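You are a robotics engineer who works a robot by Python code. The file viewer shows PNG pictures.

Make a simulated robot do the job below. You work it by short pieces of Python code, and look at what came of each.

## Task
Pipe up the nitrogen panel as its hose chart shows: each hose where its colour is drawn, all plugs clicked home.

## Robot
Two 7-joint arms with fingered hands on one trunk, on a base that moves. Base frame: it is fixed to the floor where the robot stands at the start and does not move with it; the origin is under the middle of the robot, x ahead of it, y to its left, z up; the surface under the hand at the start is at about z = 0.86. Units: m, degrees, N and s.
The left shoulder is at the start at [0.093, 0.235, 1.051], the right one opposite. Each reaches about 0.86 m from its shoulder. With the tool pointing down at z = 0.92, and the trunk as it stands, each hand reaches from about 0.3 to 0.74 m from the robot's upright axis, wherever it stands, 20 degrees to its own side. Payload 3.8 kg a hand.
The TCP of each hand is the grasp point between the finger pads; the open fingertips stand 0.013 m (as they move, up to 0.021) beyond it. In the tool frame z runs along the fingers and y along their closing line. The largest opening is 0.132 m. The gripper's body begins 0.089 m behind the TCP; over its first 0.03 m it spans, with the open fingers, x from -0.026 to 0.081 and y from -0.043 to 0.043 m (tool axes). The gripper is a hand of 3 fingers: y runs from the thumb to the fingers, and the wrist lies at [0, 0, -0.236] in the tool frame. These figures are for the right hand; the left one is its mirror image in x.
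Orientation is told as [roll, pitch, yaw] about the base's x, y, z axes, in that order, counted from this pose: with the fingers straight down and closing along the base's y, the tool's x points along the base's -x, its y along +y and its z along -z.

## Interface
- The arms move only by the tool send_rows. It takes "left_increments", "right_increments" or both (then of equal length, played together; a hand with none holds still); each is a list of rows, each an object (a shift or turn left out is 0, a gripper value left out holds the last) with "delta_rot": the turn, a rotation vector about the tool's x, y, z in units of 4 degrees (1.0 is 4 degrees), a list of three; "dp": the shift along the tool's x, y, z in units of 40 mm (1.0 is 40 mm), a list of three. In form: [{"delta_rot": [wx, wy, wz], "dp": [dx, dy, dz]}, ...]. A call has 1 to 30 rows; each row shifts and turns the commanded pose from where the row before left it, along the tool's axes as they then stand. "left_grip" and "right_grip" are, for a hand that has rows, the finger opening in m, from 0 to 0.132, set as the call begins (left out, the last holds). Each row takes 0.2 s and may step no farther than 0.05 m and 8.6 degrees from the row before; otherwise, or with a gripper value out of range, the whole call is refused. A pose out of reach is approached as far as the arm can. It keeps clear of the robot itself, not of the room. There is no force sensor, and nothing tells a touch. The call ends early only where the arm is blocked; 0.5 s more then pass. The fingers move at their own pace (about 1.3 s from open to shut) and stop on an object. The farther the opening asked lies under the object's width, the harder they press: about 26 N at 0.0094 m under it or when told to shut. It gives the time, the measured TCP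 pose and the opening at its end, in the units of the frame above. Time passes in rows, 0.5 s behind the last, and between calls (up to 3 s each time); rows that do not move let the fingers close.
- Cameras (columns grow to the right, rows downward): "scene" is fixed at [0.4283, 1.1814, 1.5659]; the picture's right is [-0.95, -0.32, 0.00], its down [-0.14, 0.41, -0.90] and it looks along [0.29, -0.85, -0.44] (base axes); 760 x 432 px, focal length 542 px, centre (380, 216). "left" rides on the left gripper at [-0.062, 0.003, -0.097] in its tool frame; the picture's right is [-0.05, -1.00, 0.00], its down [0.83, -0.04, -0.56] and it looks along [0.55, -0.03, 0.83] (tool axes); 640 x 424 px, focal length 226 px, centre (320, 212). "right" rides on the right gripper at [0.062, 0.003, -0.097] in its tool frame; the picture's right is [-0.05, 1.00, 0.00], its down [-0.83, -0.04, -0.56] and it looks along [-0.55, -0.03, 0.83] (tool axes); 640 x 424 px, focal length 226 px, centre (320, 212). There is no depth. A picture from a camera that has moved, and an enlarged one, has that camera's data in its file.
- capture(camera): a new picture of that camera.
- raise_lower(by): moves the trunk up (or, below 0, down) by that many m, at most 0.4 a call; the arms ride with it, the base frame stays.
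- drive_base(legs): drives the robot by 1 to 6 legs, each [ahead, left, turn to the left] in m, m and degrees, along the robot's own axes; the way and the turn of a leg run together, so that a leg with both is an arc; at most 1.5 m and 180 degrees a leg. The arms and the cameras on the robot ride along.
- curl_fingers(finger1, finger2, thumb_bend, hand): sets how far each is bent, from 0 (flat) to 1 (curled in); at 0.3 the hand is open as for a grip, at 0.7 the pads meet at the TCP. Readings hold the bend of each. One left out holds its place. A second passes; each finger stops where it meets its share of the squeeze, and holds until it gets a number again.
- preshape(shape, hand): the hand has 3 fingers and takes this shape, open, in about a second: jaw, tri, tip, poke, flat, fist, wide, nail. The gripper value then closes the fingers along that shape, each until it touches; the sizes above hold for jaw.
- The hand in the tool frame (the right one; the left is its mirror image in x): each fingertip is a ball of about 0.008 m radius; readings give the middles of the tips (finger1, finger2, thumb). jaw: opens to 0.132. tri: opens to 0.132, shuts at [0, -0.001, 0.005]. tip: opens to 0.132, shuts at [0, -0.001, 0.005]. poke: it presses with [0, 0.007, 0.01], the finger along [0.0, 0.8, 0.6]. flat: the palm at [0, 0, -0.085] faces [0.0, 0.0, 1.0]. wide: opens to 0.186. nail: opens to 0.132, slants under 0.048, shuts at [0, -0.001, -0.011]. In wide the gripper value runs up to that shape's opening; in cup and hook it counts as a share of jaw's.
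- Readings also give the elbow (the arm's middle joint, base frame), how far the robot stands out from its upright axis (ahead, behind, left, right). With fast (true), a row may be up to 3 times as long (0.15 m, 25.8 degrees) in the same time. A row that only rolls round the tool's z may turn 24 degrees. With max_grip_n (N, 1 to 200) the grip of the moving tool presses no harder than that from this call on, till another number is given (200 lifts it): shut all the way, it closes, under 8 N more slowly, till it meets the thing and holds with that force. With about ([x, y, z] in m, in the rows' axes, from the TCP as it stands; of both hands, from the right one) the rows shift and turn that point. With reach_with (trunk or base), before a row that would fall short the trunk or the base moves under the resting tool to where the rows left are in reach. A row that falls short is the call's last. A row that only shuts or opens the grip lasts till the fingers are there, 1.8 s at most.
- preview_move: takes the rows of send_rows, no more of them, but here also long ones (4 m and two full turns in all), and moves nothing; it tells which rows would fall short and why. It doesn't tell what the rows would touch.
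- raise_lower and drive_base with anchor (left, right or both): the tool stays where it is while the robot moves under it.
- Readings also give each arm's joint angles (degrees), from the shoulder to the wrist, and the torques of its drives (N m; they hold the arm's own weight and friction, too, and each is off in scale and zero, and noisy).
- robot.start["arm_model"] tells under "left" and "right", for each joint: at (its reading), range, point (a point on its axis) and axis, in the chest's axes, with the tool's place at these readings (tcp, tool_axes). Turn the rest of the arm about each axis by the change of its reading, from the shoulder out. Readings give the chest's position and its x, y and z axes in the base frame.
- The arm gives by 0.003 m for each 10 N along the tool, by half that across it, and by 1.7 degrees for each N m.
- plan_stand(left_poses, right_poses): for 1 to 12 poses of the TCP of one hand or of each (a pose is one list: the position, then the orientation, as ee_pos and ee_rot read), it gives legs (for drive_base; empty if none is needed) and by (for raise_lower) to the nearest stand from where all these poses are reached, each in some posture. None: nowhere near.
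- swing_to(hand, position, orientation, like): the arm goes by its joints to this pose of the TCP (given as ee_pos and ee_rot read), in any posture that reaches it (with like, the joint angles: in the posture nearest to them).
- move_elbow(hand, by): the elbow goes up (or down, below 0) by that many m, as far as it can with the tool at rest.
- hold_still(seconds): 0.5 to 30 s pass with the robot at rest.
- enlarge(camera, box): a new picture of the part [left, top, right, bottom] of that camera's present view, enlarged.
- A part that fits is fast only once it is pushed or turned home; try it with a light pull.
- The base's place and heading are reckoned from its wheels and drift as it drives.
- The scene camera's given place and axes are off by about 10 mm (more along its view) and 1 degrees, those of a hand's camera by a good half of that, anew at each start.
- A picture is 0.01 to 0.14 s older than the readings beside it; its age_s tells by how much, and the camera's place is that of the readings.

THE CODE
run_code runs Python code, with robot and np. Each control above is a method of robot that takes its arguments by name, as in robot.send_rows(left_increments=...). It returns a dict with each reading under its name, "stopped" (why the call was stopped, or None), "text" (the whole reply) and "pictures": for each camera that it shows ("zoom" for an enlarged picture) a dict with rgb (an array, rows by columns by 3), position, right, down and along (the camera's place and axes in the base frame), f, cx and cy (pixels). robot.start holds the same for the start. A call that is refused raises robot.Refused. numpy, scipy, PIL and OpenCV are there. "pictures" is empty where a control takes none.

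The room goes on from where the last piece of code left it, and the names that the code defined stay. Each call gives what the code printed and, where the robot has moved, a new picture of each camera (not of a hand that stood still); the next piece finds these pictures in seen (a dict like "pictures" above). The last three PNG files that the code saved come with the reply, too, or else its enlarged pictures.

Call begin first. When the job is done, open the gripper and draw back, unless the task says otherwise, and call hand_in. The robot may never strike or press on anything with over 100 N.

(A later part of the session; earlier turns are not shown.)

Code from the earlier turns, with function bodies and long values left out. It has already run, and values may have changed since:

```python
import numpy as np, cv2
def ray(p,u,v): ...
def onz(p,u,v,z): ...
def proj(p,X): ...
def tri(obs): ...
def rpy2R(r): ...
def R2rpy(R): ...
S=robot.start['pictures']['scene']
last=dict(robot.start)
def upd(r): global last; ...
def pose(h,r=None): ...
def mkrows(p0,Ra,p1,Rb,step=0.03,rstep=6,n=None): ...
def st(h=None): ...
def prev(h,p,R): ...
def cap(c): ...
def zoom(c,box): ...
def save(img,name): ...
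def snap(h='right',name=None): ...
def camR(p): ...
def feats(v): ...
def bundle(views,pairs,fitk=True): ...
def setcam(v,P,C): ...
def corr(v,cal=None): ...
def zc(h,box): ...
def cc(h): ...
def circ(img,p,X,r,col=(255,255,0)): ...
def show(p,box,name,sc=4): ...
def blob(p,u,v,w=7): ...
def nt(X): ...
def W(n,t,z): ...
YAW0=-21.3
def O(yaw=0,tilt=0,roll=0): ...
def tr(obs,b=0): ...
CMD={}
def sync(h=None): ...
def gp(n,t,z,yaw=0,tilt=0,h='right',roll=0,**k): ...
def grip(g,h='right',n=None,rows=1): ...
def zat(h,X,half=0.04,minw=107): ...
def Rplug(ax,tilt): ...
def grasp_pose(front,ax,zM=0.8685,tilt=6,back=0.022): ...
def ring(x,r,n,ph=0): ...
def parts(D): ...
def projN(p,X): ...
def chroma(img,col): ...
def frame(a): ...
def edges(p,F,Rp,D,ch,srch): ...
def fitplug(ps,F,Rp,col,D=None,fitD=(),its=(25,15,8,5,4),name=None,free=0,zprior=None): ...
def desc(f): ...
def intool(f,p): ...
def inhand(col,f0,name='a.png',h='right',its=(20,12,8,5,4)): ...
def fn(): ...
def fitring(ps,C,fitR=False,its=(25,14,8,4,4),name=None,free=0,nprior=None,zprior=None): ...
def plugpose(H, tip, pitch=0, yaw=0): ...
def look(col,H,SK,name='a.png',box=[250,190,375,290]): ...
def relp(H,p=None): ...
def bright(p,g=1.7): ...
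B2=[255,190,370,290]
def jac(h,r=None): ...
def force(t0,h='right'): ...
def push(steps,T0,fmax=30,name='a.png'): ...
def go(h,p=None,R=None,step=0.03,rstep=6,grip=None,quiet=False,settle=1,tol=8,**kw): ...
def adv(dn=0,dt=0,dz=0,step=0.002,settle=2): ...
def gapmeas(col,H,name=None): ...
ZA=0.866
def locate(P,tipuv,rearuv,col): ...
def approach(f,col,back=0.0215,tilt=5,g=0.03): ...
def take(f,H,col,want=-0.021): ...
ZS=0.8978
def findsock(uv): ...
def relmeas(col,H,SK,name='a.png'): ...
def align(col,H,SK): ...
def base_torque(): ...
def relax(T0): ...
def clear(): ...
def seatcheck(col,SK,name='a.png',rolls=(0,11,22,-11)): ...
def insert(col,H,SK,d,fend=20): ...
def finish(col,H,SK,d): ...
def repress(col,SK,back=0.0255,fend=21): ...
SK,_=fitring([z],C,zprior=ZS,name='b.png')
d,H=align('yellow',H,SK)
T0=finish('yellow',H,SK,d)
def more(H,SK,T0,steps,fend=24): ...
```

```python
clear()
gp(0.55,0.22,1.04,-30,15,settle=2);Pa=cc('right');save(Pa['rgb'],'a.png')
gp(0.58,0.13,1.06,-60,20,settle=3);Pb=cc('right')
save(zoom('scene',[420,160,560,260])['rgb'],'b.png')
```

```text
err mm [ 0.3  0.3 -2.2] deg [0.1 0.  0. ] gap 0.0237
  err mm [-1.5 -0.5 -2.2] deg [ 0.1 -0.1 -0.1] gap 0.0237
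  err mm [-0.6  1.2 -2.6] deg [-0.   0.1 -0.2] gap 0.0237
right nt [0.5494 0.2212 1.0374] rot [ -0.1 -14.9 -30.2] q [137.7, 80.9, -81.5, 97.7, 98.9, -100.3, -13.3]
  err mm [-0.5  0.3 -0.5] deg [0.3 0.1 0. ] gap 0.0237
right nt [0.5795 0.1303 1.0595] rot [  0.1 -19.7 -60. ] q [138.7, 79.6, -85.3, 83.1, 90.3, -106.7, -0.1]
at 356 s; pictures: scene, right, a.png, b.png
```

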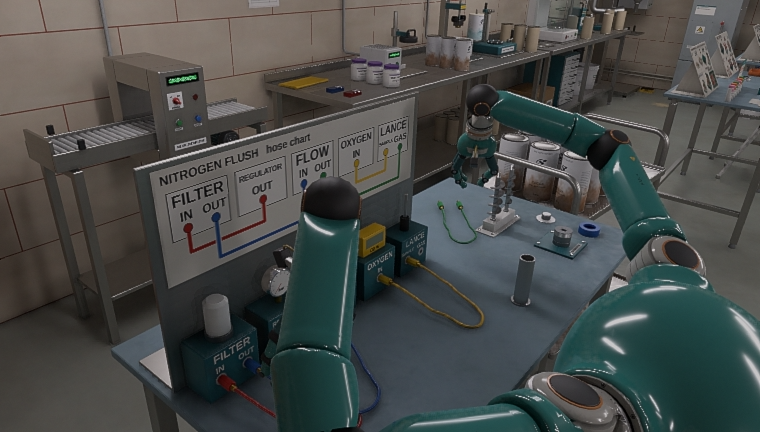

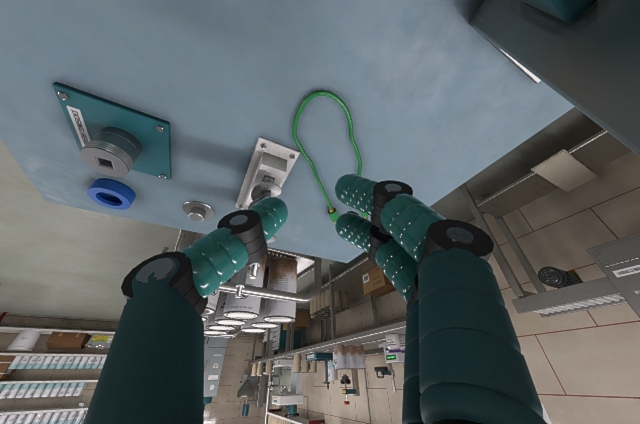

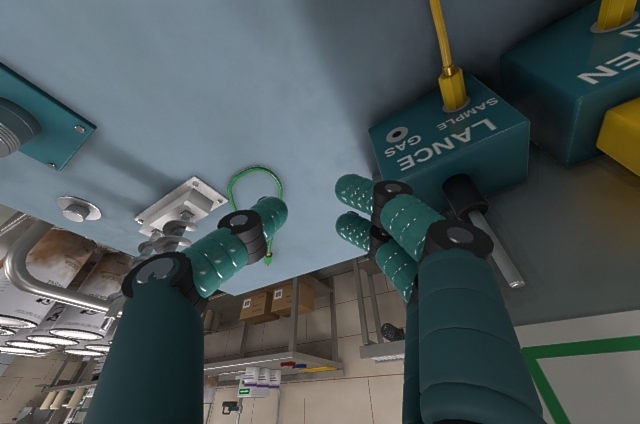

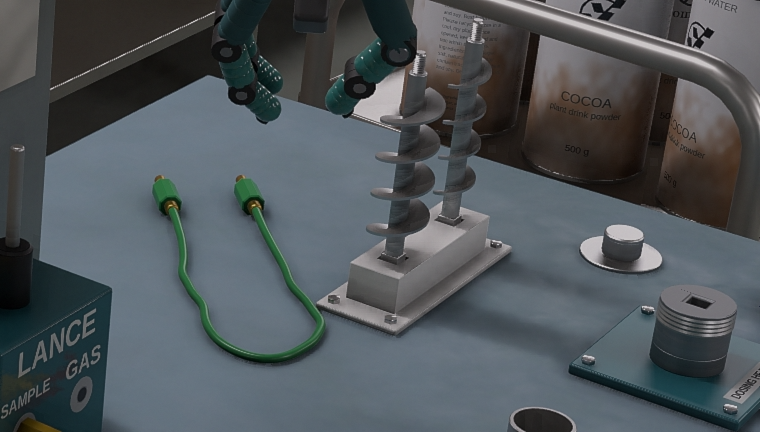

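```python
zs=zoom('scene',[420,160,560,260])
for n,uv,z in [('g1 tip',(159,178),ZA),('g1 rear',(173,209),ZA),('g2 tip',(240,178),ZA),('g2 rear',(256,210),ZA),('aug1',(394,258),0.89),('aug2',(450,220),0.89),('plate',(318,303),0.86),('plate2',(397,331),0.86),('U',(272,358),0.861)]:
    print(n,nt(onz(zs,*uv,z)))
for n,b,tp in [('aug1',(394,258),(421,52)),('aug2',(450,220),(477,19))]:
    X=onz(zs,*b,0.89);o,d=ray(zs,*tp);s=np.linalg.norm((X-o)[:2])/np.linalg.norm(d[:2]);print(n,nt(o+s*d))
print('hand: g2',nt(onz(Pb,332,212,ZA)),'g1',nt(onz(Pa,268,260,ZA)),'plate',nt(onz(Pb,300,153,0.86)),nt(onz(Pb,259,137,0.86)))
print(robot.plan_stand(right_poses=[list(W(0.79,-0.04,0.875))+[0,-5,YAW0-48],list(W(0.79,-0.04,0.95))+[0,-5,YAW0-48]])['text'])
print(nt(np.array(last['right_elbow'])),last['chest position'],last['chest axes'])
```

```text
g1 tip [ 0.8175 -0.047   0.866 ]
g1 rear [ 0.7801 -0.0095  0.866 ]
g2 tip [ 0.7725 -0.0845  0.866 ]
g2 rear [ 0.7344 -0.0455  0.866 ]
aug1 [0.5998 0.0044 0.89  ]
aug2 [ 0.5995 -0.0709  0.89  ]
plate [0.633  0.0395 0.86  ]
plate2 [0.5742 0.0409 0.86  ]
U [0.6155 0.1244 0.861 ]
aug1 [0.5966 0.0028 1.0337]
aug2 [ 0.5971 -0.072   1.0339]
hand: g2 [ 0.7274 -0.0839  0.866 ] g1 [ 0.7842 -0.0553  0.866 ] plate [0.6171 0.0139 0.86  ] [0.557  0.0137 0.86  ]
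legs: [[0.15, -0.225, 0.0], [0.0, 0.0, 30.0]]
by: 0.1
[0.2945 0.0588 1.1917] [0.2269, 0.4564, 1.0502] [[0.8168, -0.314, -0.484], [0.3589, 0.9334, 0.0], [0.4517, -0.1737, 0.8751]]
at 356 s; pictures: scene, 592_zoom.png
```

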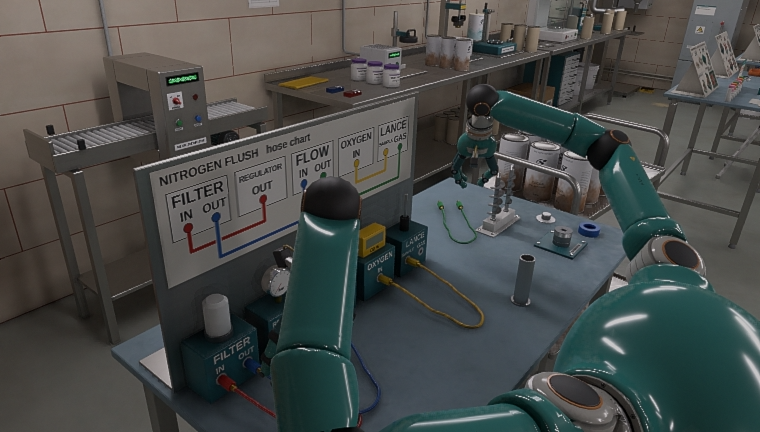

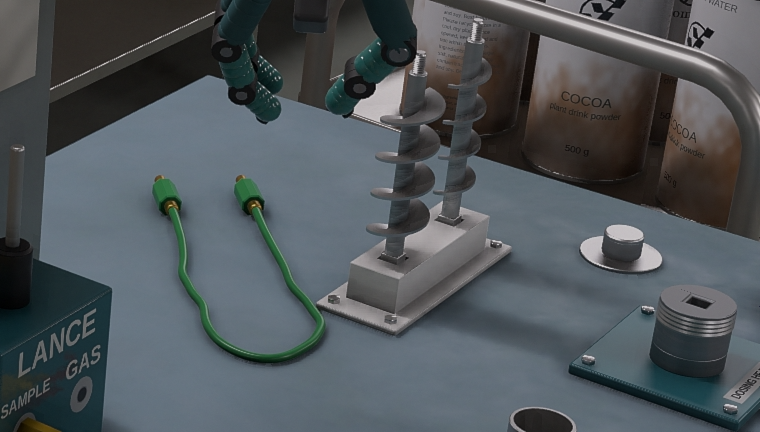

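```python
ap=nt(onz(Pb,324,92,0.861));print(ap)
prev('right',W(ap[0],ap[1],0.876),O(30,3))
gp(0.57,0.14,1.03,-10,10,grip=0.03)
gp(ap[0],ap[1]+0.005,0.98,25,4,step=0.02)
gp(ap[0],ap[1],0.92,30,3,step=0.015,settle=3)
P=cc('right');save(zoom('scene',[420,160,560,260])['rgb'],'b.png')
```

```text
[0.6064 0.1066 0.861 ]
every row is in reach
right fingertips at the last pose, as now bent (base frame): [[0.588, -0.104, 0.869], [0.612, -0.1, 0.87], [0.606, -0.143, 0.87]]
  err mm [-0.8  0.3 -1.6] deg [ 0.5 -0.1 -0. ] gap 0.0293
right nt [0.5692 0.1403 1.0284] rot [  0.5 -10.  -10.1] q [133.2, 86.6, -81.7, 85.1, 101.8, -98.0, -51.1]
  err mm [ 0.1  0.5 -1.6] deg [ 0.4  0.2 -0.1] gap 0.0293
right nt [0.6065 0.1121 0.9784] rot [ 0.4 -4.  24.9] q [126.1, 79.6, -82.6, 67.2, 103.8, -97.2, -98.2]
  err mm [-0.7 -0.1 -1.7] deg [ 0.4 -0.  -0.1] gap 0.0293
right nt [0.6057 0.1065 0.9183] rot [ 0.3 -3.2 29.9] q [118.7, 80.5, -82.2, 71.0, 103.0, -90.7, -102.3]
at 362 s; pictures: scene, right, b.png
```

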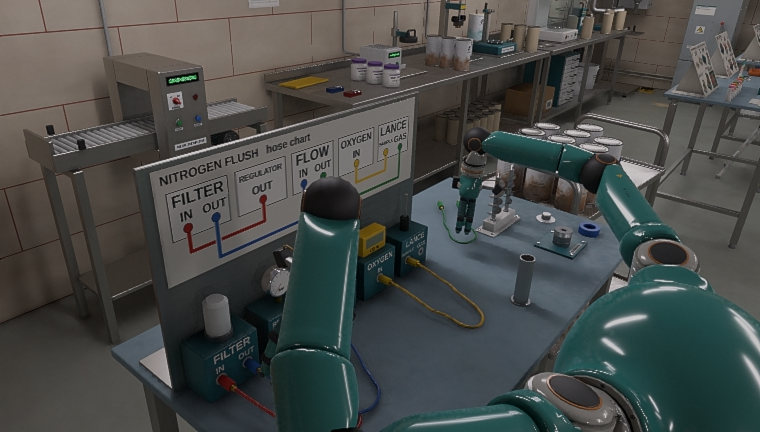

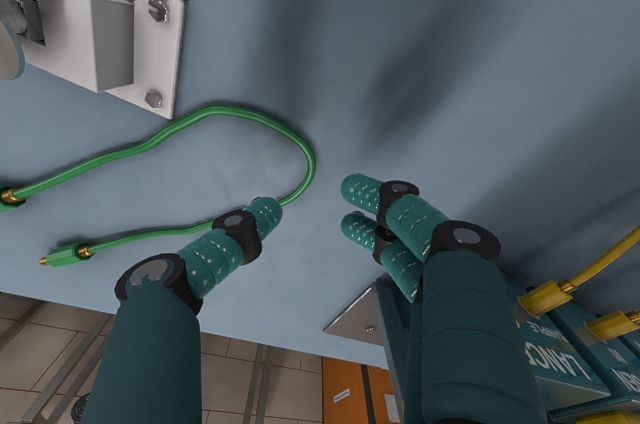

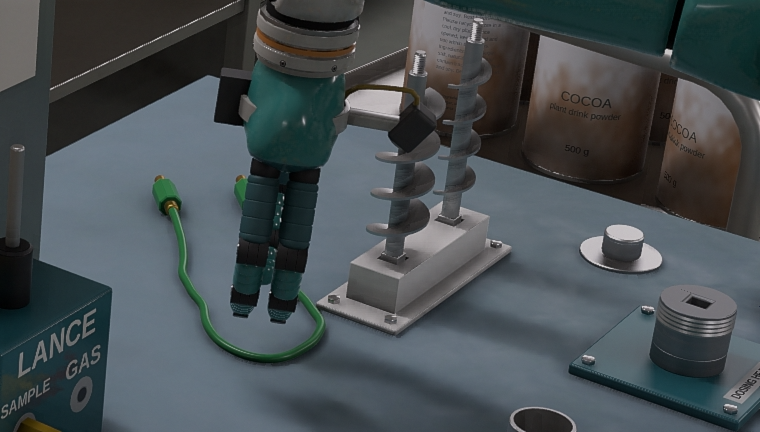

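```python
ap=nt(onz(P,311,162,0.861));print(ap)
gp(ap[0],ap[1],0.885,30,2,step=0.01)
gp(ap[0],ap[1],0.8758,30,1,step=0.003,settle=2)
grip(0.0,n=5,rows=3)
save(zc('right',[220,140,400,260])['rgb'],'a.png')
gp(ap[0]-0.02,ap[1]+0.05,0.8758,30,1,step=0.008)
save(zoom('scene',[400,180,540,300])['rgb'],'b.png')
```

```text
[0.6023 0.103  0.861 ]
  err mm [-1.  -0.1 -2.2] deg [ 0.2  0.  -0.1] gap 0.0293
right nt [0.6013 0.1029 0.8828] rot [ 0.2 -2.1 29.9] q [117.9, 81.0, -86.3, 73.0, 103.8, -86.6, -102.0]
  err mm [-0.4  1.5 -0.4] deg [ 0.1  0.  -0.1] gap 0.0297
right nt [0.6019 0.1045 0.8754] rot [ 0.1 -1.  29.9] q [117.1, 80.2, -86.5, 72.5, 103.4, -86.6, -101.9]
gap 0.0047 [[0.0119, 0.0109, 0.004], [-0.0116, 0.0101, 0.0059], [0.0004, -0.0127, 0.0032]] [0.68, 0.69, 0.69]
  err mm [-1.6 -0.1 -0.1] deg [-0.  -0.1 -0.2] gap 0.0001
right nt [0.5807 0.1529 0.8757] rot [-0.1 -1.1 29.8] q [117.6, 81.0, -85.0, 83.3, 102.6, -86.3, -91.6]
at 367 s; pictures: scene, right, a.png, b.png
```

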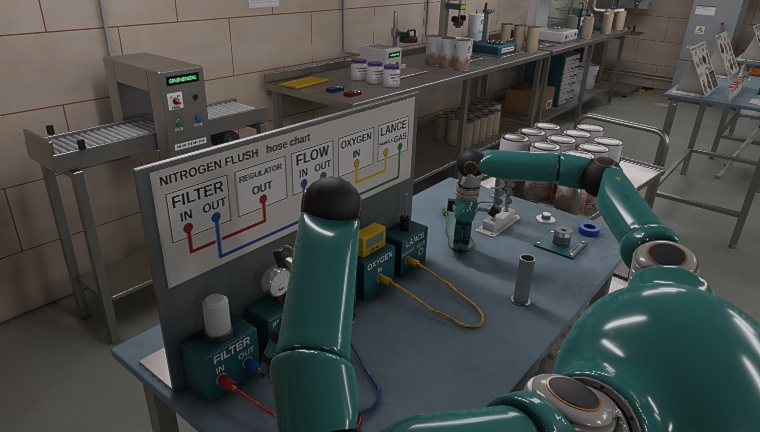

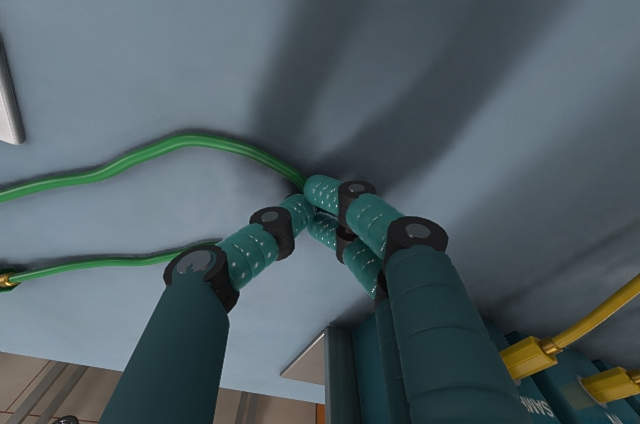

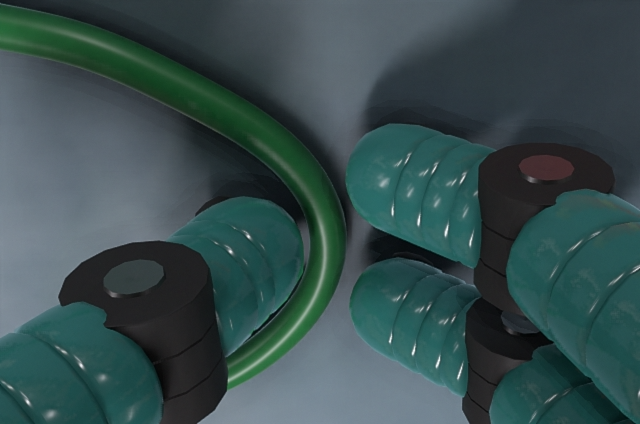

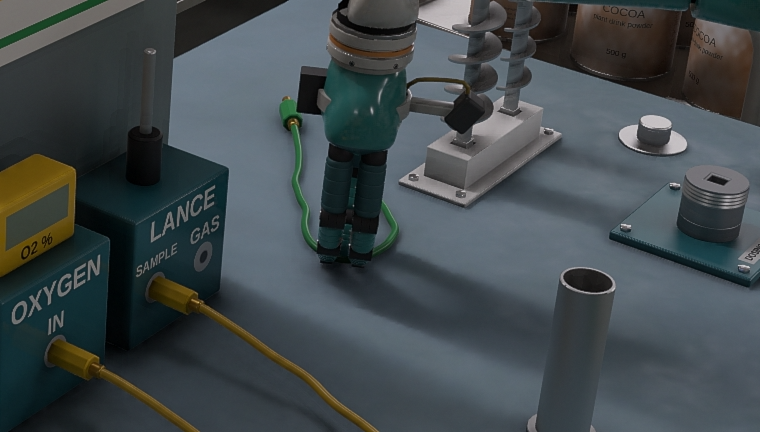

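```python
gp(0.515,0.26,0.8758,30,1,step=0.008)
grip(0.03,n=200,rows=2)
gp(0.515,0.255,0.93,30,3,step=0.012)
gp(0.54,0.22,1.0,0,5,step=0.02)
gp(0.60,0.14,0.99,-55,10,step=0.02,settle=3)
P=cc('right')
```

```text
err mm [-1.5 -1.4  1.2] deg [-0.  -0.1 -0.2] gap 0.0001
right nt [0.5135 0.2586 0.877 ] rot [-0.1 -1.1 29.8] q [121.3, 80.3, -84.6, 106.1, 102.5, -84.4, -67.8]
gap 0.0226 [[0.0111, 0.0105, 0.0011], [-0.0118, 0.0085, 0.0005], [-0.0003, -0.0079, -0.0037]] [0.7, 0.71, 0.65]
  err mm [-1.2  0.4 -1.9] deg [ 0.4  0.1 -0.2] gap 0.0297
right nt [0.5138 0.2554 0.9281] rot [ 0.4 -3.1 29.8] q [124.8, 82.6, -80.8, 105.0, 105.8, -89.4, -69.3]
  err mm [-0.6 -0.8  0.3] deg [ 0.3 -0.1 -0.2] gap 0.0297
right nt [0.5394 0.2192 1.0003] rot [ 0.3 -5.1 -0.2] q [131.7, 82.8, -80.3, 94.8, 106.5, -97.6, -47.2]
  err mm [-1.5  1.5 -3.1] deg [ 0.   0.1 -0.1] gap 0.0297
right nt [0.5985 0.1415 0.9869] rot [ -0.1  -9.9 -55.1] q [131.0, 78.5, -85.5, 78.3, 96.6, -98.7, -7.0]
at 379 s; pictures: scene, right
```

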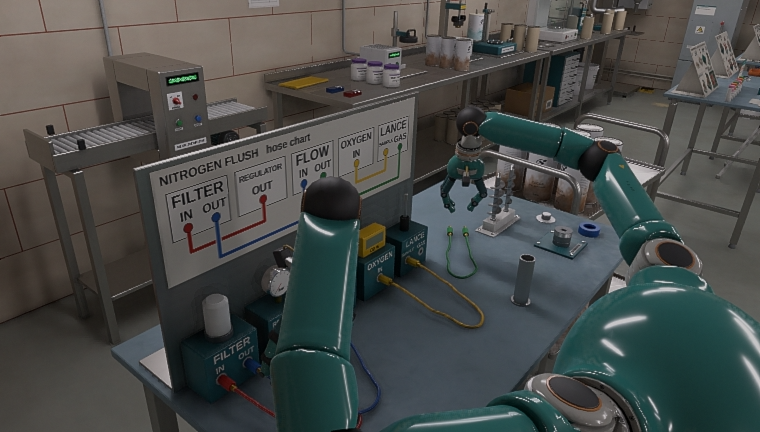

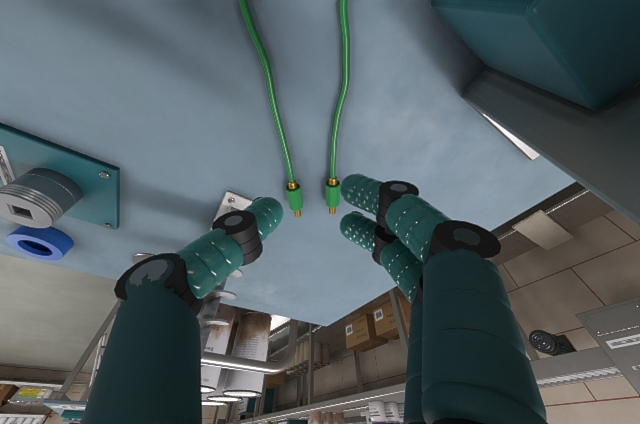

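```python
f=locate(P,(332,212),(333,180),'green')
print('other',nt(onz(P,298,216,ZA)),nt(onz(P,292,183,ZA)))
pg,Rg=grasp_pose(f['F'],f['R'][:,0],zM=0.8695,tilt=5,back=0.0215);print(nt(pg))
prev('right',pg+[0,0,0.05],Rg);prev('right',pg,Rg)
```

```text
len 0.048155638977346225
front [0.6677 0.0687 0.8657] yaw -55.65 pitch(up) -0.69 roll 0.9 n 101 med 0.29
other [0.643  0.0286 0.866 ] [0.613 0.07  0.866]
[0.6553 0.0868 0.8745]
every row is in reach
right fingertips at the last pose, as now bent (base frame): [[0.662, -0.143, 0.919], [0.666, -0.166, 0.922], [0.619, -0.165, 0.921]]
every row is in reach
right fingertips at the last pose, as now bent (base frame): [[0.662, -0.142, 0.87], [0.666, -0.166, 0.872], [0.619, -0.165, 0.872]]
at 379 s; pictures: scene, a.png
```

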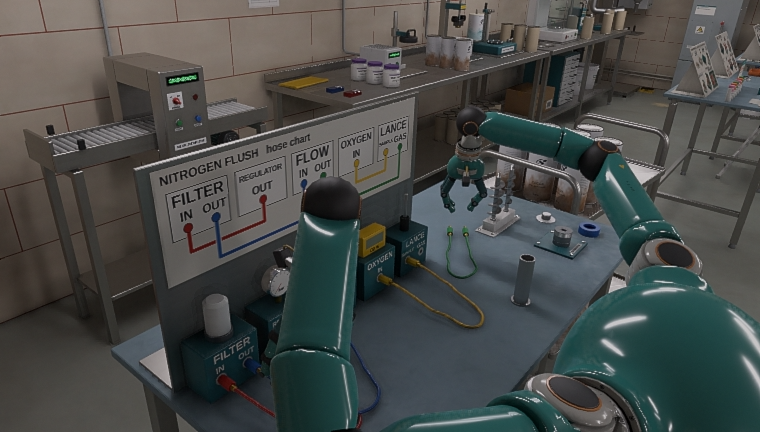

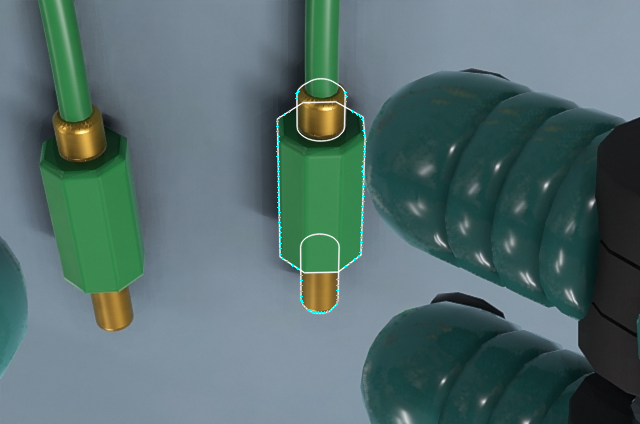

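```python
f['R']=frame(f['R'][:,0])
f,H=approach(f,'green',g=0.025);print(nt(np.array(last['right_elbow'])))
```

```text
err mm [-0.2  0.6 -1.6] deg [ 0.3 -0.1 -0.1] gap 0.025
  err mm [-2.1  0.4 -3.2] deg [ 0.1 -0.  -0. ] gap 0.025
front [0.6665 0.0685 0.8657] yaw -55.96 pitch(up) -0.50 roll 0.2 n 111 med 0.34
  err mm [ 0.2 -1.1  0.9] deg [ 0.3 -0.1  0.2] gap 0.0247
front [0.6682 0.0681 0.8665] yaw -55.85 pitch(up) -0.55 roll -0.1 n 141 med 0.34
in tool: front [-21.6   0.3  10.7] tip [-37.5   0.3  12.2] yaw -0.11 nose-down 5.35
[0.3437 0.0762 1.1071]
at 383 s; pictures: scene, right, a.png
```

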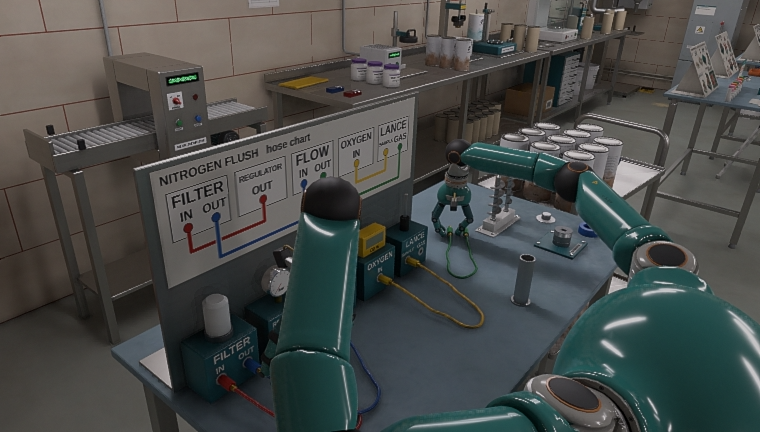

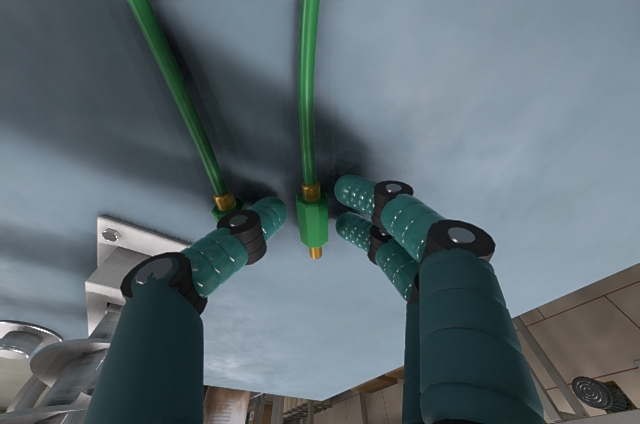

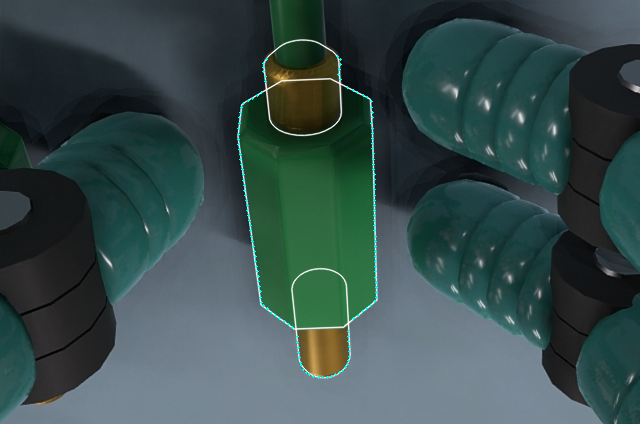

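```python
H=take(f,H,'green',want=-0.021)
gp(0.61,0.12,1.02,-55,10,step=0.02)
gp(0.55,0.22,1.10,-50,18,step=0.02)
gp(0.54,0.36,1.11,-35,18,step=0.02)
save(zoom('scene',[360,160,580,360])['rgb'],'b.png')
```

```text
err mm [-0.  -0.3  2.3] deg [ 0.3 -0.3 -0.4] gap 0.0244
gap 0.0114 [[0.0122, 0.0106, 0.0039], [-0.0116, 0.0128, 0.0046], [0.0006, -0.0125, 0.0034]] [0.69, 0.67, 0.66]
  err mm [-1.8  0.1 -2.2] deg [ 0.2 -0.1 -0.2] gap 0.0115
  err mm [-0.2 -1.7 -0.2] deg [ 0.2 -0.1 -0.2] gap 0.0115
front [0.6681 0.064  0.9055] yaw -60.30 pitch(up) 1.01 roll -4.2 n 97 med 0.22 gap 0.0115
in tool: front [-23.7  -1.5  10.9] tip [-39.6  -2.6  11.9] yaw -4.11 nose-down 3.89
  err mm [ 1.5 -2.  -3.4] deg [ 0.1  0.3 -0.2] gap 0.0115
right nt [0.6115 0.118  1.0166] rot [ -0.2  -9.8 -55.2] q [135.6, 76.4, -88.2, 68.6, 97.2, -101.3, -14.2]
  err mm [-0.2 -1.5 -1.4] deg [0.2 0.1 0.1] gap 0.0117
right nt [0.5498 0.2185 1.0986] rot [  0.  -17.8 -49.9] q [146.6, 74.7, -84.2, 88.1, 98.6, -110.6, 2.5]
  err mm [-1.8  0.8  0. ] deg [ 0.3 -0.2  0. ] gap 0.0117
right nt [0.5382 0.3608 1.11  ] rot [  0.4 -18.  -35.1] q [149.5, 59.4, -81.3, 86.9, 103.1, -108.1, 4.2]
at 394 s; pictures: scene, right, a.png, b.png
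```

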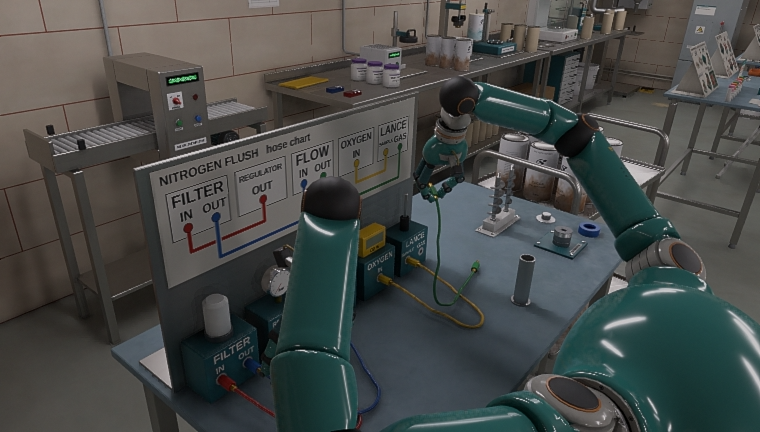

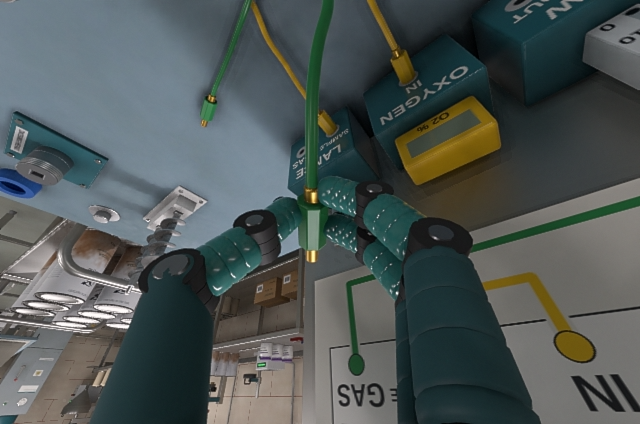

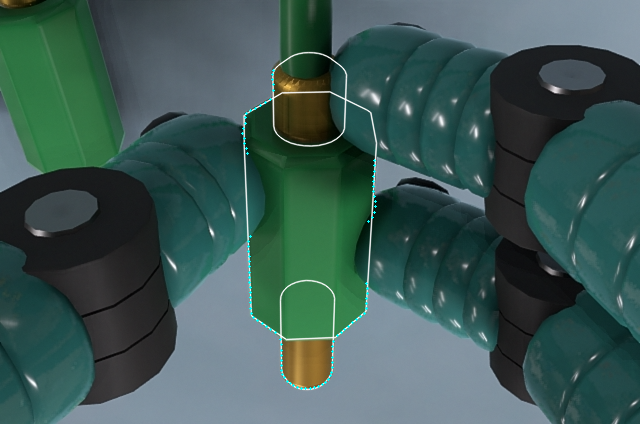

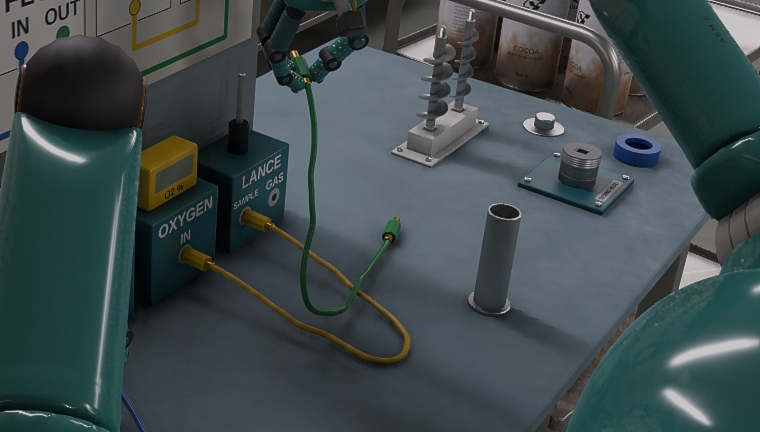

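```python
gp(0.53,0.45,1.02,-20,10,step=0.015)
gp(0.54,0.53,0.95,-3,6,step=0.015)
gp(0.549,0.541,0.912,5,5,step=0.01,settle=3)
C=W(0.6212,0.5445,ZS);z=zat('right',C,0.025);SK,_=fitring([z],C,zprior=ZS,name='b.png')
print(H[0],H[1][:,0]);Hpick=H
```

```text
err mm [-0.8  1.6 -0.6] deg [-0.2 -0.  -0. ] gap 0.0117
right nt [0.5292 0.4516 1.0194] rot [ -0.2 -10.1 -20. ] q [141.0, 51.0, -79.8, 89.9, 105.2, -98.0, 0.3]
  err mm [-0.5 -0.9 -0.8] deg [ 0.4 -0.  -0.2] gap 0.0117
right nt [0.5395 0.5291 0.9492] rot [ 0.4 -6.  -3.2] q [134.5, 38.8, -80.3, 81.7, 102.3, -91.0, -14.2]
  err mm [-0.7 -0.7 -0.1] deg [ 0.1 -0.1 -0.2] gap 0.0117
right nt [0.5483 0.5403 0.9119] rot [ 0.1 -5.1  4.8] q [130.6, 36.1, -80.7, 79.1, 99.7, -88.7, -23.2]
ring [0.6218 0.5439 0.8979] rad [11.21  4.53] n [144] med 0.29 
[-0.0237 -0.0015  0.0109] [-0.9951 -0.0715  0.0678]
at 400 s; pictures: scene, right, b.png
```

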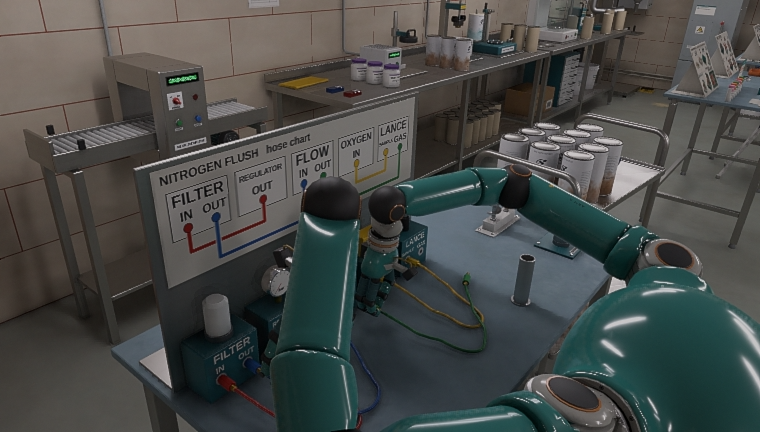

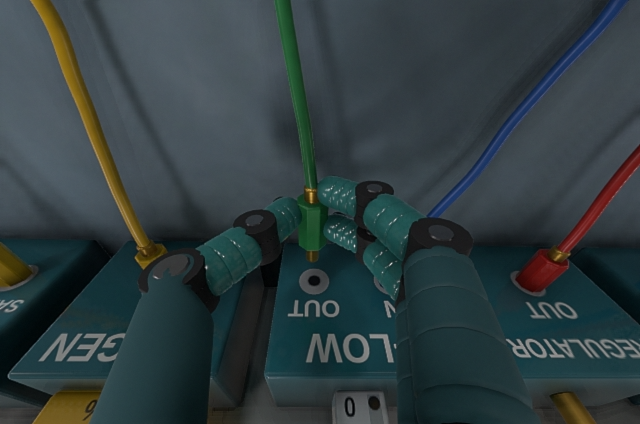

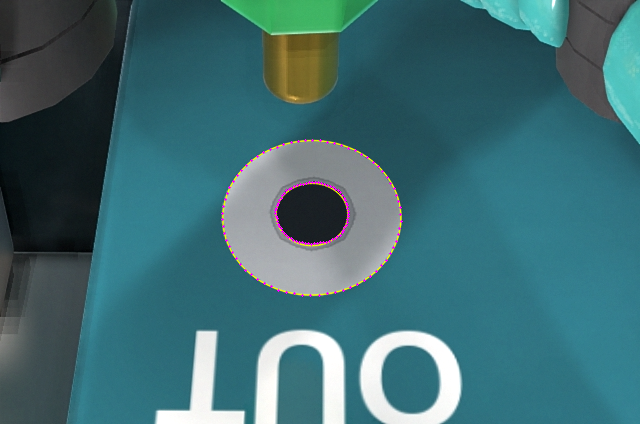

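```python
def align2(col,Hp,SK):
    H=inhand(col,Hp,None);n_,t_=fn()
    p,R=plugpose(Hp,SK-0.012*n_);print(R2rpy(R)-[0,0,YAW0]);go('right',p,R,step=0.006,settle=3)
    d,H=relmeas(col,H,SK)
    adv(-5-d[0],-d[1],-d[2]+0.7,settle=3)
    d,H=relmeas(col,H,SK)
    return d,H
d,H=align2('green',Hpick,SK)
```

```text
front [0.5726 0.5416 0.9039] yaw 0.91 pitch(up) 1.15 roll -3.5 n 96 med 0.43 gap 0.0117
in tool: front [-23.1  -1.3   9.7] tip [-39.   -2.4  10.8] yaw -3.96 nose-down 3.9
[ 0.     -3.8967  4.9524]
  err mm [-0.3 -0.3  0.4] deg [ 0.1  0.  -0. ] gap 0.0117
in tool: front [-22.7  -1.2   9.3] tip [-38.6  -2.3  10.6] yaw -3.97 nose-down 4.69
ring [0.6222 0.5428 0.8976] rad [11.21  4.53] n [128] med 0.22 
REL tip-socket [-13.43   0.76   1.59] yaw 0.1 pitch -0.8 n 88 0.26
  err mm [-0.3  1.  -0.3] deg [ 0.1  0.  -0. ] gap 0.0117
in tool: front [-22.5  -1.2   9.2] tip [-38.4  -2.3  10.6] yaw -4.02 nose-down 5.1
ring [0.6217 0.5437 0.8964] rad [11.21  4.53] n [109] med 0.18 
REL tip-socket [-4.44  0.23  1.25] yaw 0.1 pitch -1.2 n 89 0.42
at 403 s; pictures: scene, right, a.png
```

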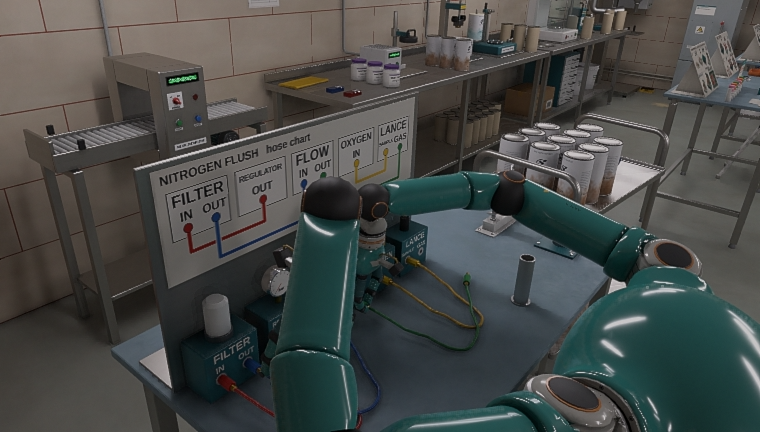

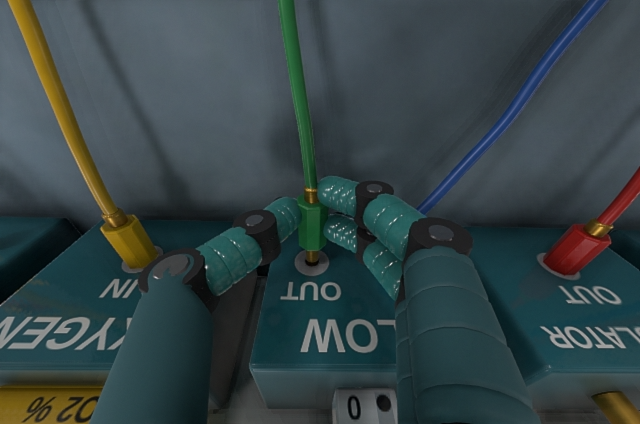

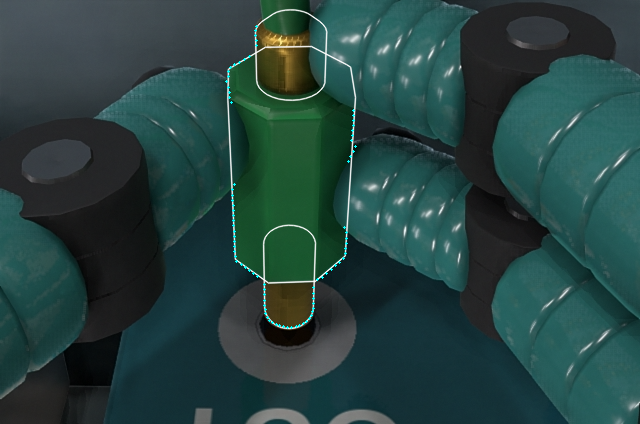

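```python
def insert(col,H,SK,d,fend=21):
    adv(-d[0]-2,-0.7*d[1],-0.5*(d[2]-0.7));T0=base_torque();ims=[];n_,t_=fn();dz=0
    for i in range(22):
        go('right',CMD['right'][0]+((2.5 if i<9 else 2)*n_+np.array([0,0,dz]))*1e-3,None,step=0.002,settle=1,tol=18,quiet=True)
        Fv=force(T0);p=zc('right',B2)
        a=p['R']@H[1][:,0];dd=p['tcp']+p['R']@H[0]+0.016*a-SK;dep=dd@n_*1e3
        dz=0.4 if (3<dep<13 and Fv[2]<-2.5) else 0
        print('   depth',round(dep,1),'lat',round(dd@t_*1e3,1),round(dd[2]*1e3,1),'F',Fv);ims.append(bright(p,1.4)[:,160:480])
        if Fv[0]>fend or (dep<3 and Fv[0]>9): break
    k=np.unique(np.linspace(1,len(ims)-1,5).round().astype(int));save(np.hstack([ims[i] for i in k]),'b.png')
    return T0,dep
T0=finish('green',H,SK,d)
```

```text
err mm [ 0.7 -0.5 -1.9] deg [-0.   0.1  0. ] gap 0.0117
   depth 0.0 lat -0.4 0.2 F [ 0.2 -0.5 -1. ]
   depth 1.7 lat -0.6 0.0 F [ 0.7 -0.1 -0. ]
   depth 3.5 lat -0.2 -0.4 F [ 2.9 -0.2 -0.4]
   depth 5.5 lat 0.6 -0.3 F [ 3.7 -0.6 -0.7]
   depth 8.5 lat -0.6 -0.5 F [ 4.  -0.8 -0.9]
   depth 9.1 lat -0.3 -0.6 F [ 7.1 -0.2 -0.4]
   depth 10.0 lat 0.1 -0.6 F [11.4  1.1 -1.6]
   depth 11.6 lat -1.0 -0.8 F [14.3  0.6 -1.8]
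   depth 14.8 lat -0.4 0.3 F [11.7  0.7 -2.3]
   depth 14.8 lat -0.3 0.1 F [14.2  1.1 -3. ]
   depth 14.9 lat -0.3 -0.1 F [17.9  1.6 -2.2]
   depth 15.6 lat 0.1 -0.3 F [25.   2.7 -2.5]
  err mm [-0.8  0.   0. ] deg [0.1 0.1 0.1] gap 0.0118
F [ 2.3 -1.9 -2.3]
gap 0.0252 [[0.0122, 0.0216, 0.0054], [-0.0121, 0.0204, 0.0051], [0.0005, -0.0206, 0.0033]] [0.62, 0.63, 0.62]
  err mm [ 0.7  0.1 -0.2] deg [-0.   0.1 -0.1] gap 0.0248
ring [0.6229 0.544  0.897 ] rad [11.21  4.53] n [44] med 0.16 
SEAT gap mm 0.05 lat 0.04 front [0.6219 0.544  0.8979] yaw 0.92 pitch(up) -1.19 roll -6.1 n 114 med 0.38
at 416 s; pictures: scene, right, b.png, a.png
```

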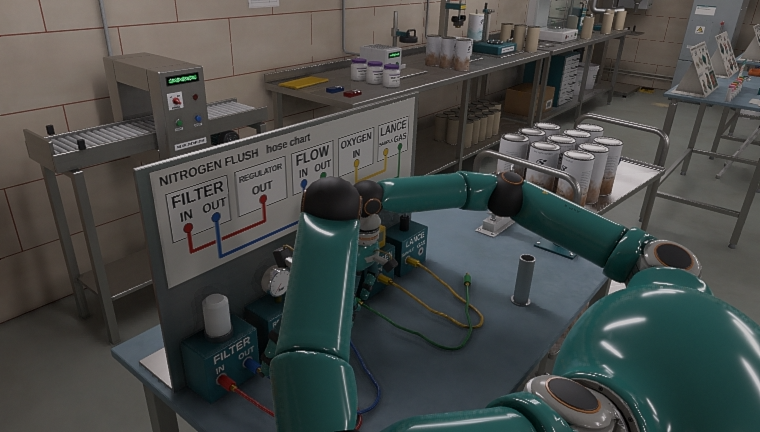

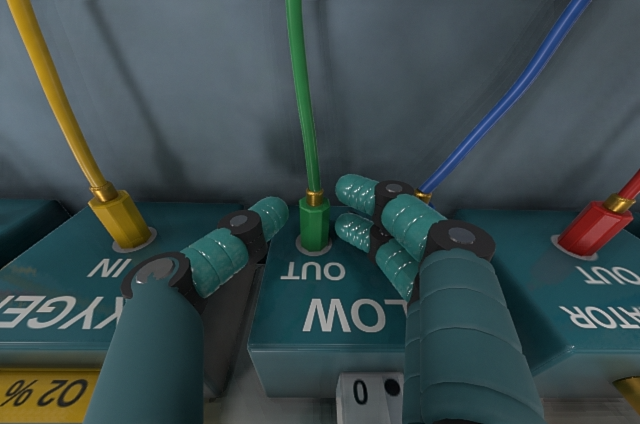

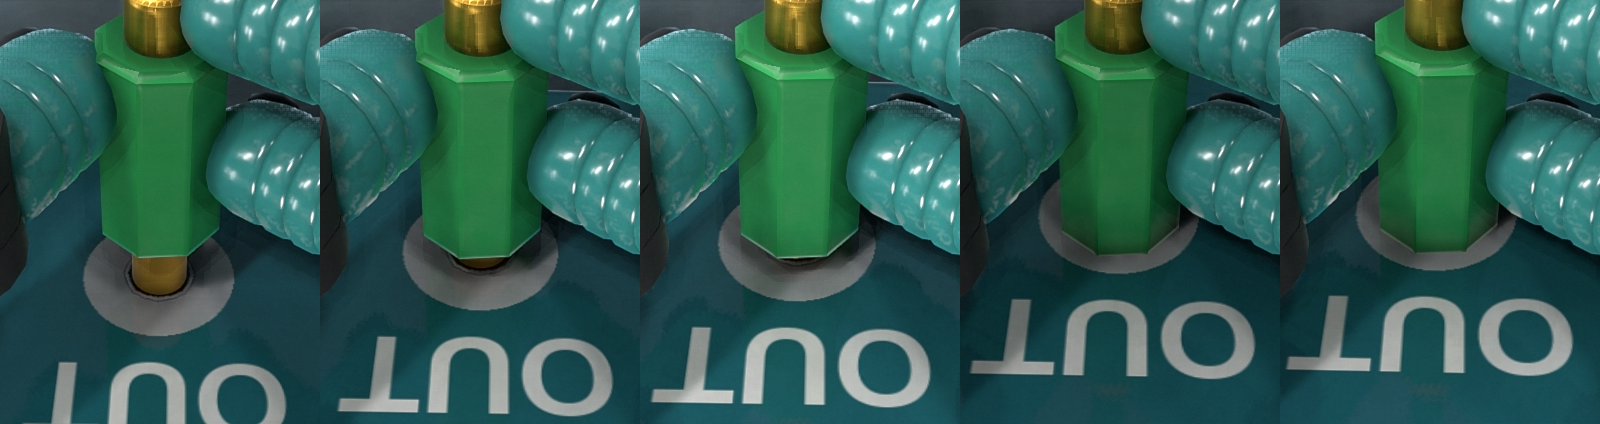

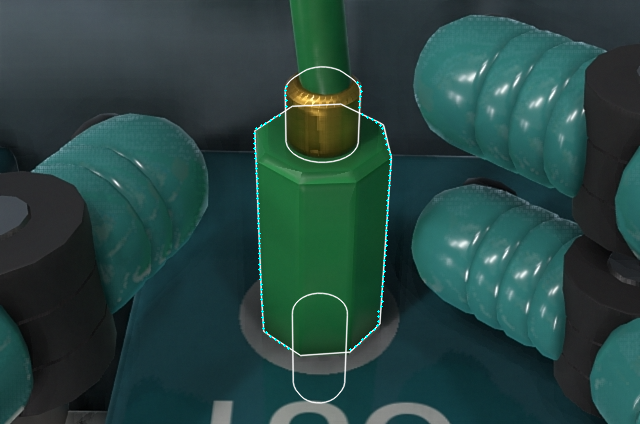

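```python
clear();sync()
a=onz(S,467,273,0.866);b=onz(S,467,287,0.866);print(nt(a),nt(b));v=nt(a-b);yw=np.degrees(np.arctan2(v[1],v[0]));print(yw)
m=nt((a+b)/2)+[-0.016,-0.012,0]
gp(0.52,0.40,1.0,-30,5)
gp(m[0],m[1],0.96,yw,5,grip=0.027,settle=3)
P=cc('right')
```

```text
err mm [-1.2 -1.2 -0.2] deg [ 0.  -0.  -0.1] gap 0.0248
  err mm [-0.9 -1.9  0.5] deg [ 0.  -0.  -0.1] gap 0.0248
[0.5265 0.2594 0.866 ] [0.4941 0.3121 0.866 ]
-58.37899890622979
  err mm [-0.8  0.5 -2.7] deg [0.2 0.1 0.1] gap 0.0248
right nt [0.5192 0.4005 0.9973] rot [  0.1  -4.8 -29.9] q [137.8, 59.1, -80.8, 94.5, 108.7, -97.1, 6.4]
  err mm [-0.2  1.7 -2. ] deg [ 0.1 -0.  -0.1] gap 0.0274
right nt [0.4941 0.2754 0.958 ] rot [  0.1  -4.9 -58.5] q [133.5, 79.1, -84.2, 107.9, 106.9, -95.2, 26.4]
at 423 s; pictures: scene, right
```

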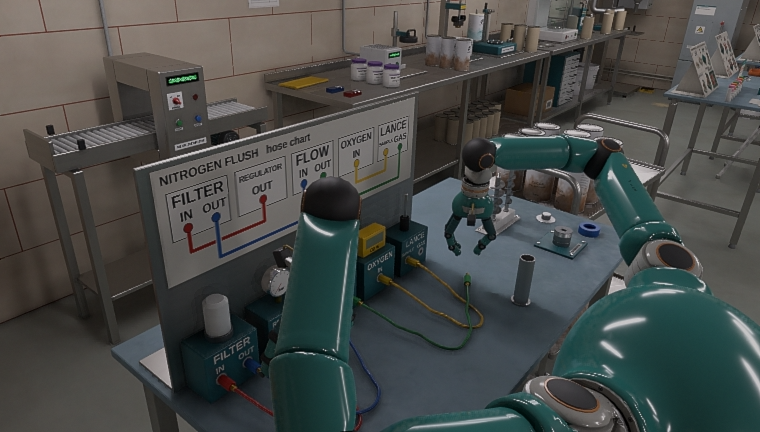

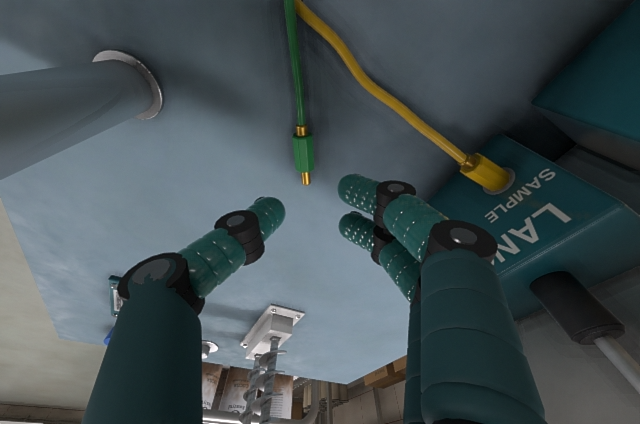

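```python
f=locate(P,(306,183),(301,126),'green')
f['R']=frame(f['R'][:,0])
f,H=approach(f,'green',g=0.027)
```

```text
len 0.0515266765189623
front [0.4969 0.2536 0.8659] yaw -58.96 pitch(up) -0.26 roll -0.8 n 125 med 0.22
  err mm [ 0.2  0.8 -0.9] deg [ 0.1 -0.  -0. ] gap 0.0277
  err mm [-0.8  1.5 -1.4] deg [ 0.2  0.  -0. ] gap 0.0277
front [0.4964 0.2532 0.8662] yaw -59.13 pitch(up) -0.05 roll -0.8 n 111 med 0.30
  err mm [1.9 1.8 0.3] deg [ 0.3 -0.4  0.3] gap 0.0279
front [0.4974 0.2536 0.8657] yaw -58.97 pitch(up) -0.23 roll -0.7 n 145 med 0.24
in tool: front [-21.5  -1.1  10.5] tip [-37.4  -1.1  11.9] yaw -0.05 nose-down 5.16
at 426 s; pictures: scene, right, a.png
```

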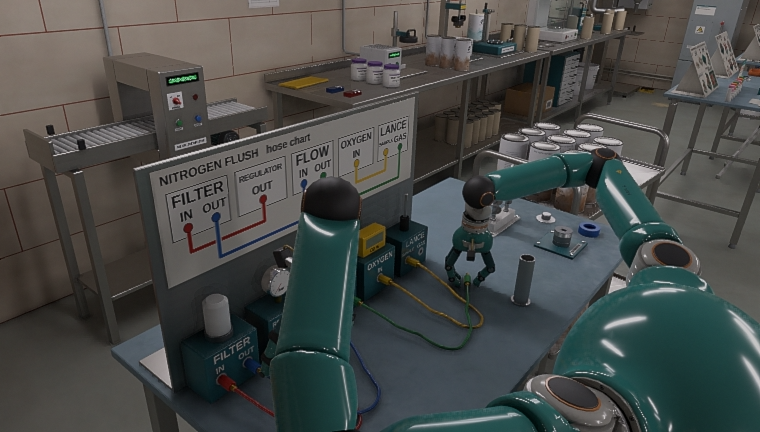

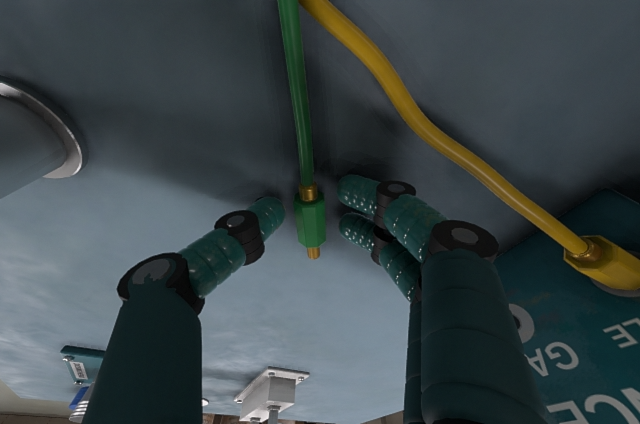

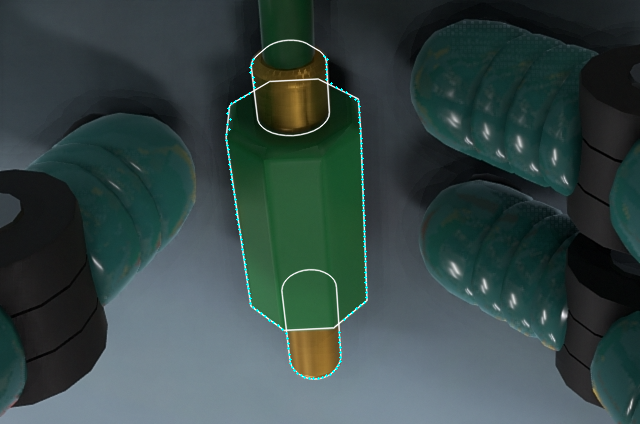

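```python
H=take(f,H,'green',want=-0.021);Hpick=H
gp(0.525,0.268,0.925,-25,5,step=0.012)
gp(0.552,0.270,0.912,5,5,step=0.01,settle=3)
C=W(0.6240,0.2738,ZS);z=zat('right',C,0.025);SK,_=fitring([z],C,zprior=ZS,name='b.png')
d,H=align2('green',Hpick,SK)
```

```text
err mm [1.5 2.1 2.3] deg [ 0.5 -0.4  0.1] gap 0.0258
gap 0.0118 [[0.0121, 0.0146, 0.0035], [-0.0127, 0.0146, 0.0056], [0.0001, -0.012, 0.0029]] [0.67, 0.66, 0.68]
  err mm [-0.9  1.2 -2.9] deg [ 0.4 -0.   0.1] gap 0.0119
  err mm [-0.9  0.4 -0.7] deg [ 0.4 -0.   0.1] gap 0.0119
front [0.4965 0.2516 0.9047] yaw -65.88 pitch(up) -5.23 roll -3.3 n 96 med 0.26 gap 0.0119
in tool: front [-22.7  -0.2  11.3] tip [-38.3  -2.1  14.1] yaw -7.0 nose-down 9.99
  err mm [-0.   1.5 -0.8] deg [ 0.5 -0.3  0.3] gap 0.0119
right nt [0.525  0.2695 0.9242] rot [  0.6  -5.  -24.8] q [125.8, 78.7, -82.1, 105.1, 101.7, -89.4, -10.8]
  err mm [ 1.7  1.3 -2. ] deg [ 0.1 -0.2  0. ] gap 0.0119
right nt [0.5537 0.2713 0.91  ] rot [ 0.1 -5.2  5. ] q [122.7, 76.2, -81.2, 99.3, 100.7, -86.8, -44.3]
ring [0.6247 0.2734 0.8969] rad [11.21  4.53] n [137] med 0.31 
front [0.5757 0.2732 0.9014] yaw -2.12 pitch(up) -5.58 roll -1.3 n 95 med 0.57 gap 0.0119
in tool: front [-21.8  -0.2  10.1] tip [-37.4  -2.2  13.1] yaw -7.26 nose-down 10.65
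[ -0.     -10.0672   7.7477]
  err mm [ 0.6  2.6 -3. ] deg [ 0.2 -0.3  0.3] gap 0.0119
in tool: front [-21.3  -0.3   9.6] tip [-36.8  -2.2  12.9] yaw -7.18 nose-down 12.06
ring [0.6254 0.2736 0.8969] rad [11.21  4.53] n [130] med 0.19 
REL tip-socket [-14.08   1.93  -1.2 ] yaw 0.1 pitch -1.8 n 91 0.37
  err mm [ 0.7  1.8 -3.4] deg [ 0.2 -0.1  0.2] gap 0.0119
in tool: front [-21.3  -0.2   9.7] tip [-36.8  -2.2  13.1] yaw -7.24 nose-down 12.18
ring [0.6248 0.2736 0.8969] rad [11.21  4.53] n [100] med 0.21 
REL tip-socket [-4.03 -0.77 -0.05] yaw 0.0 pitch -2.1 n 91 0.43
at 438 s; pictures: scene, right, b.png, a.png
```

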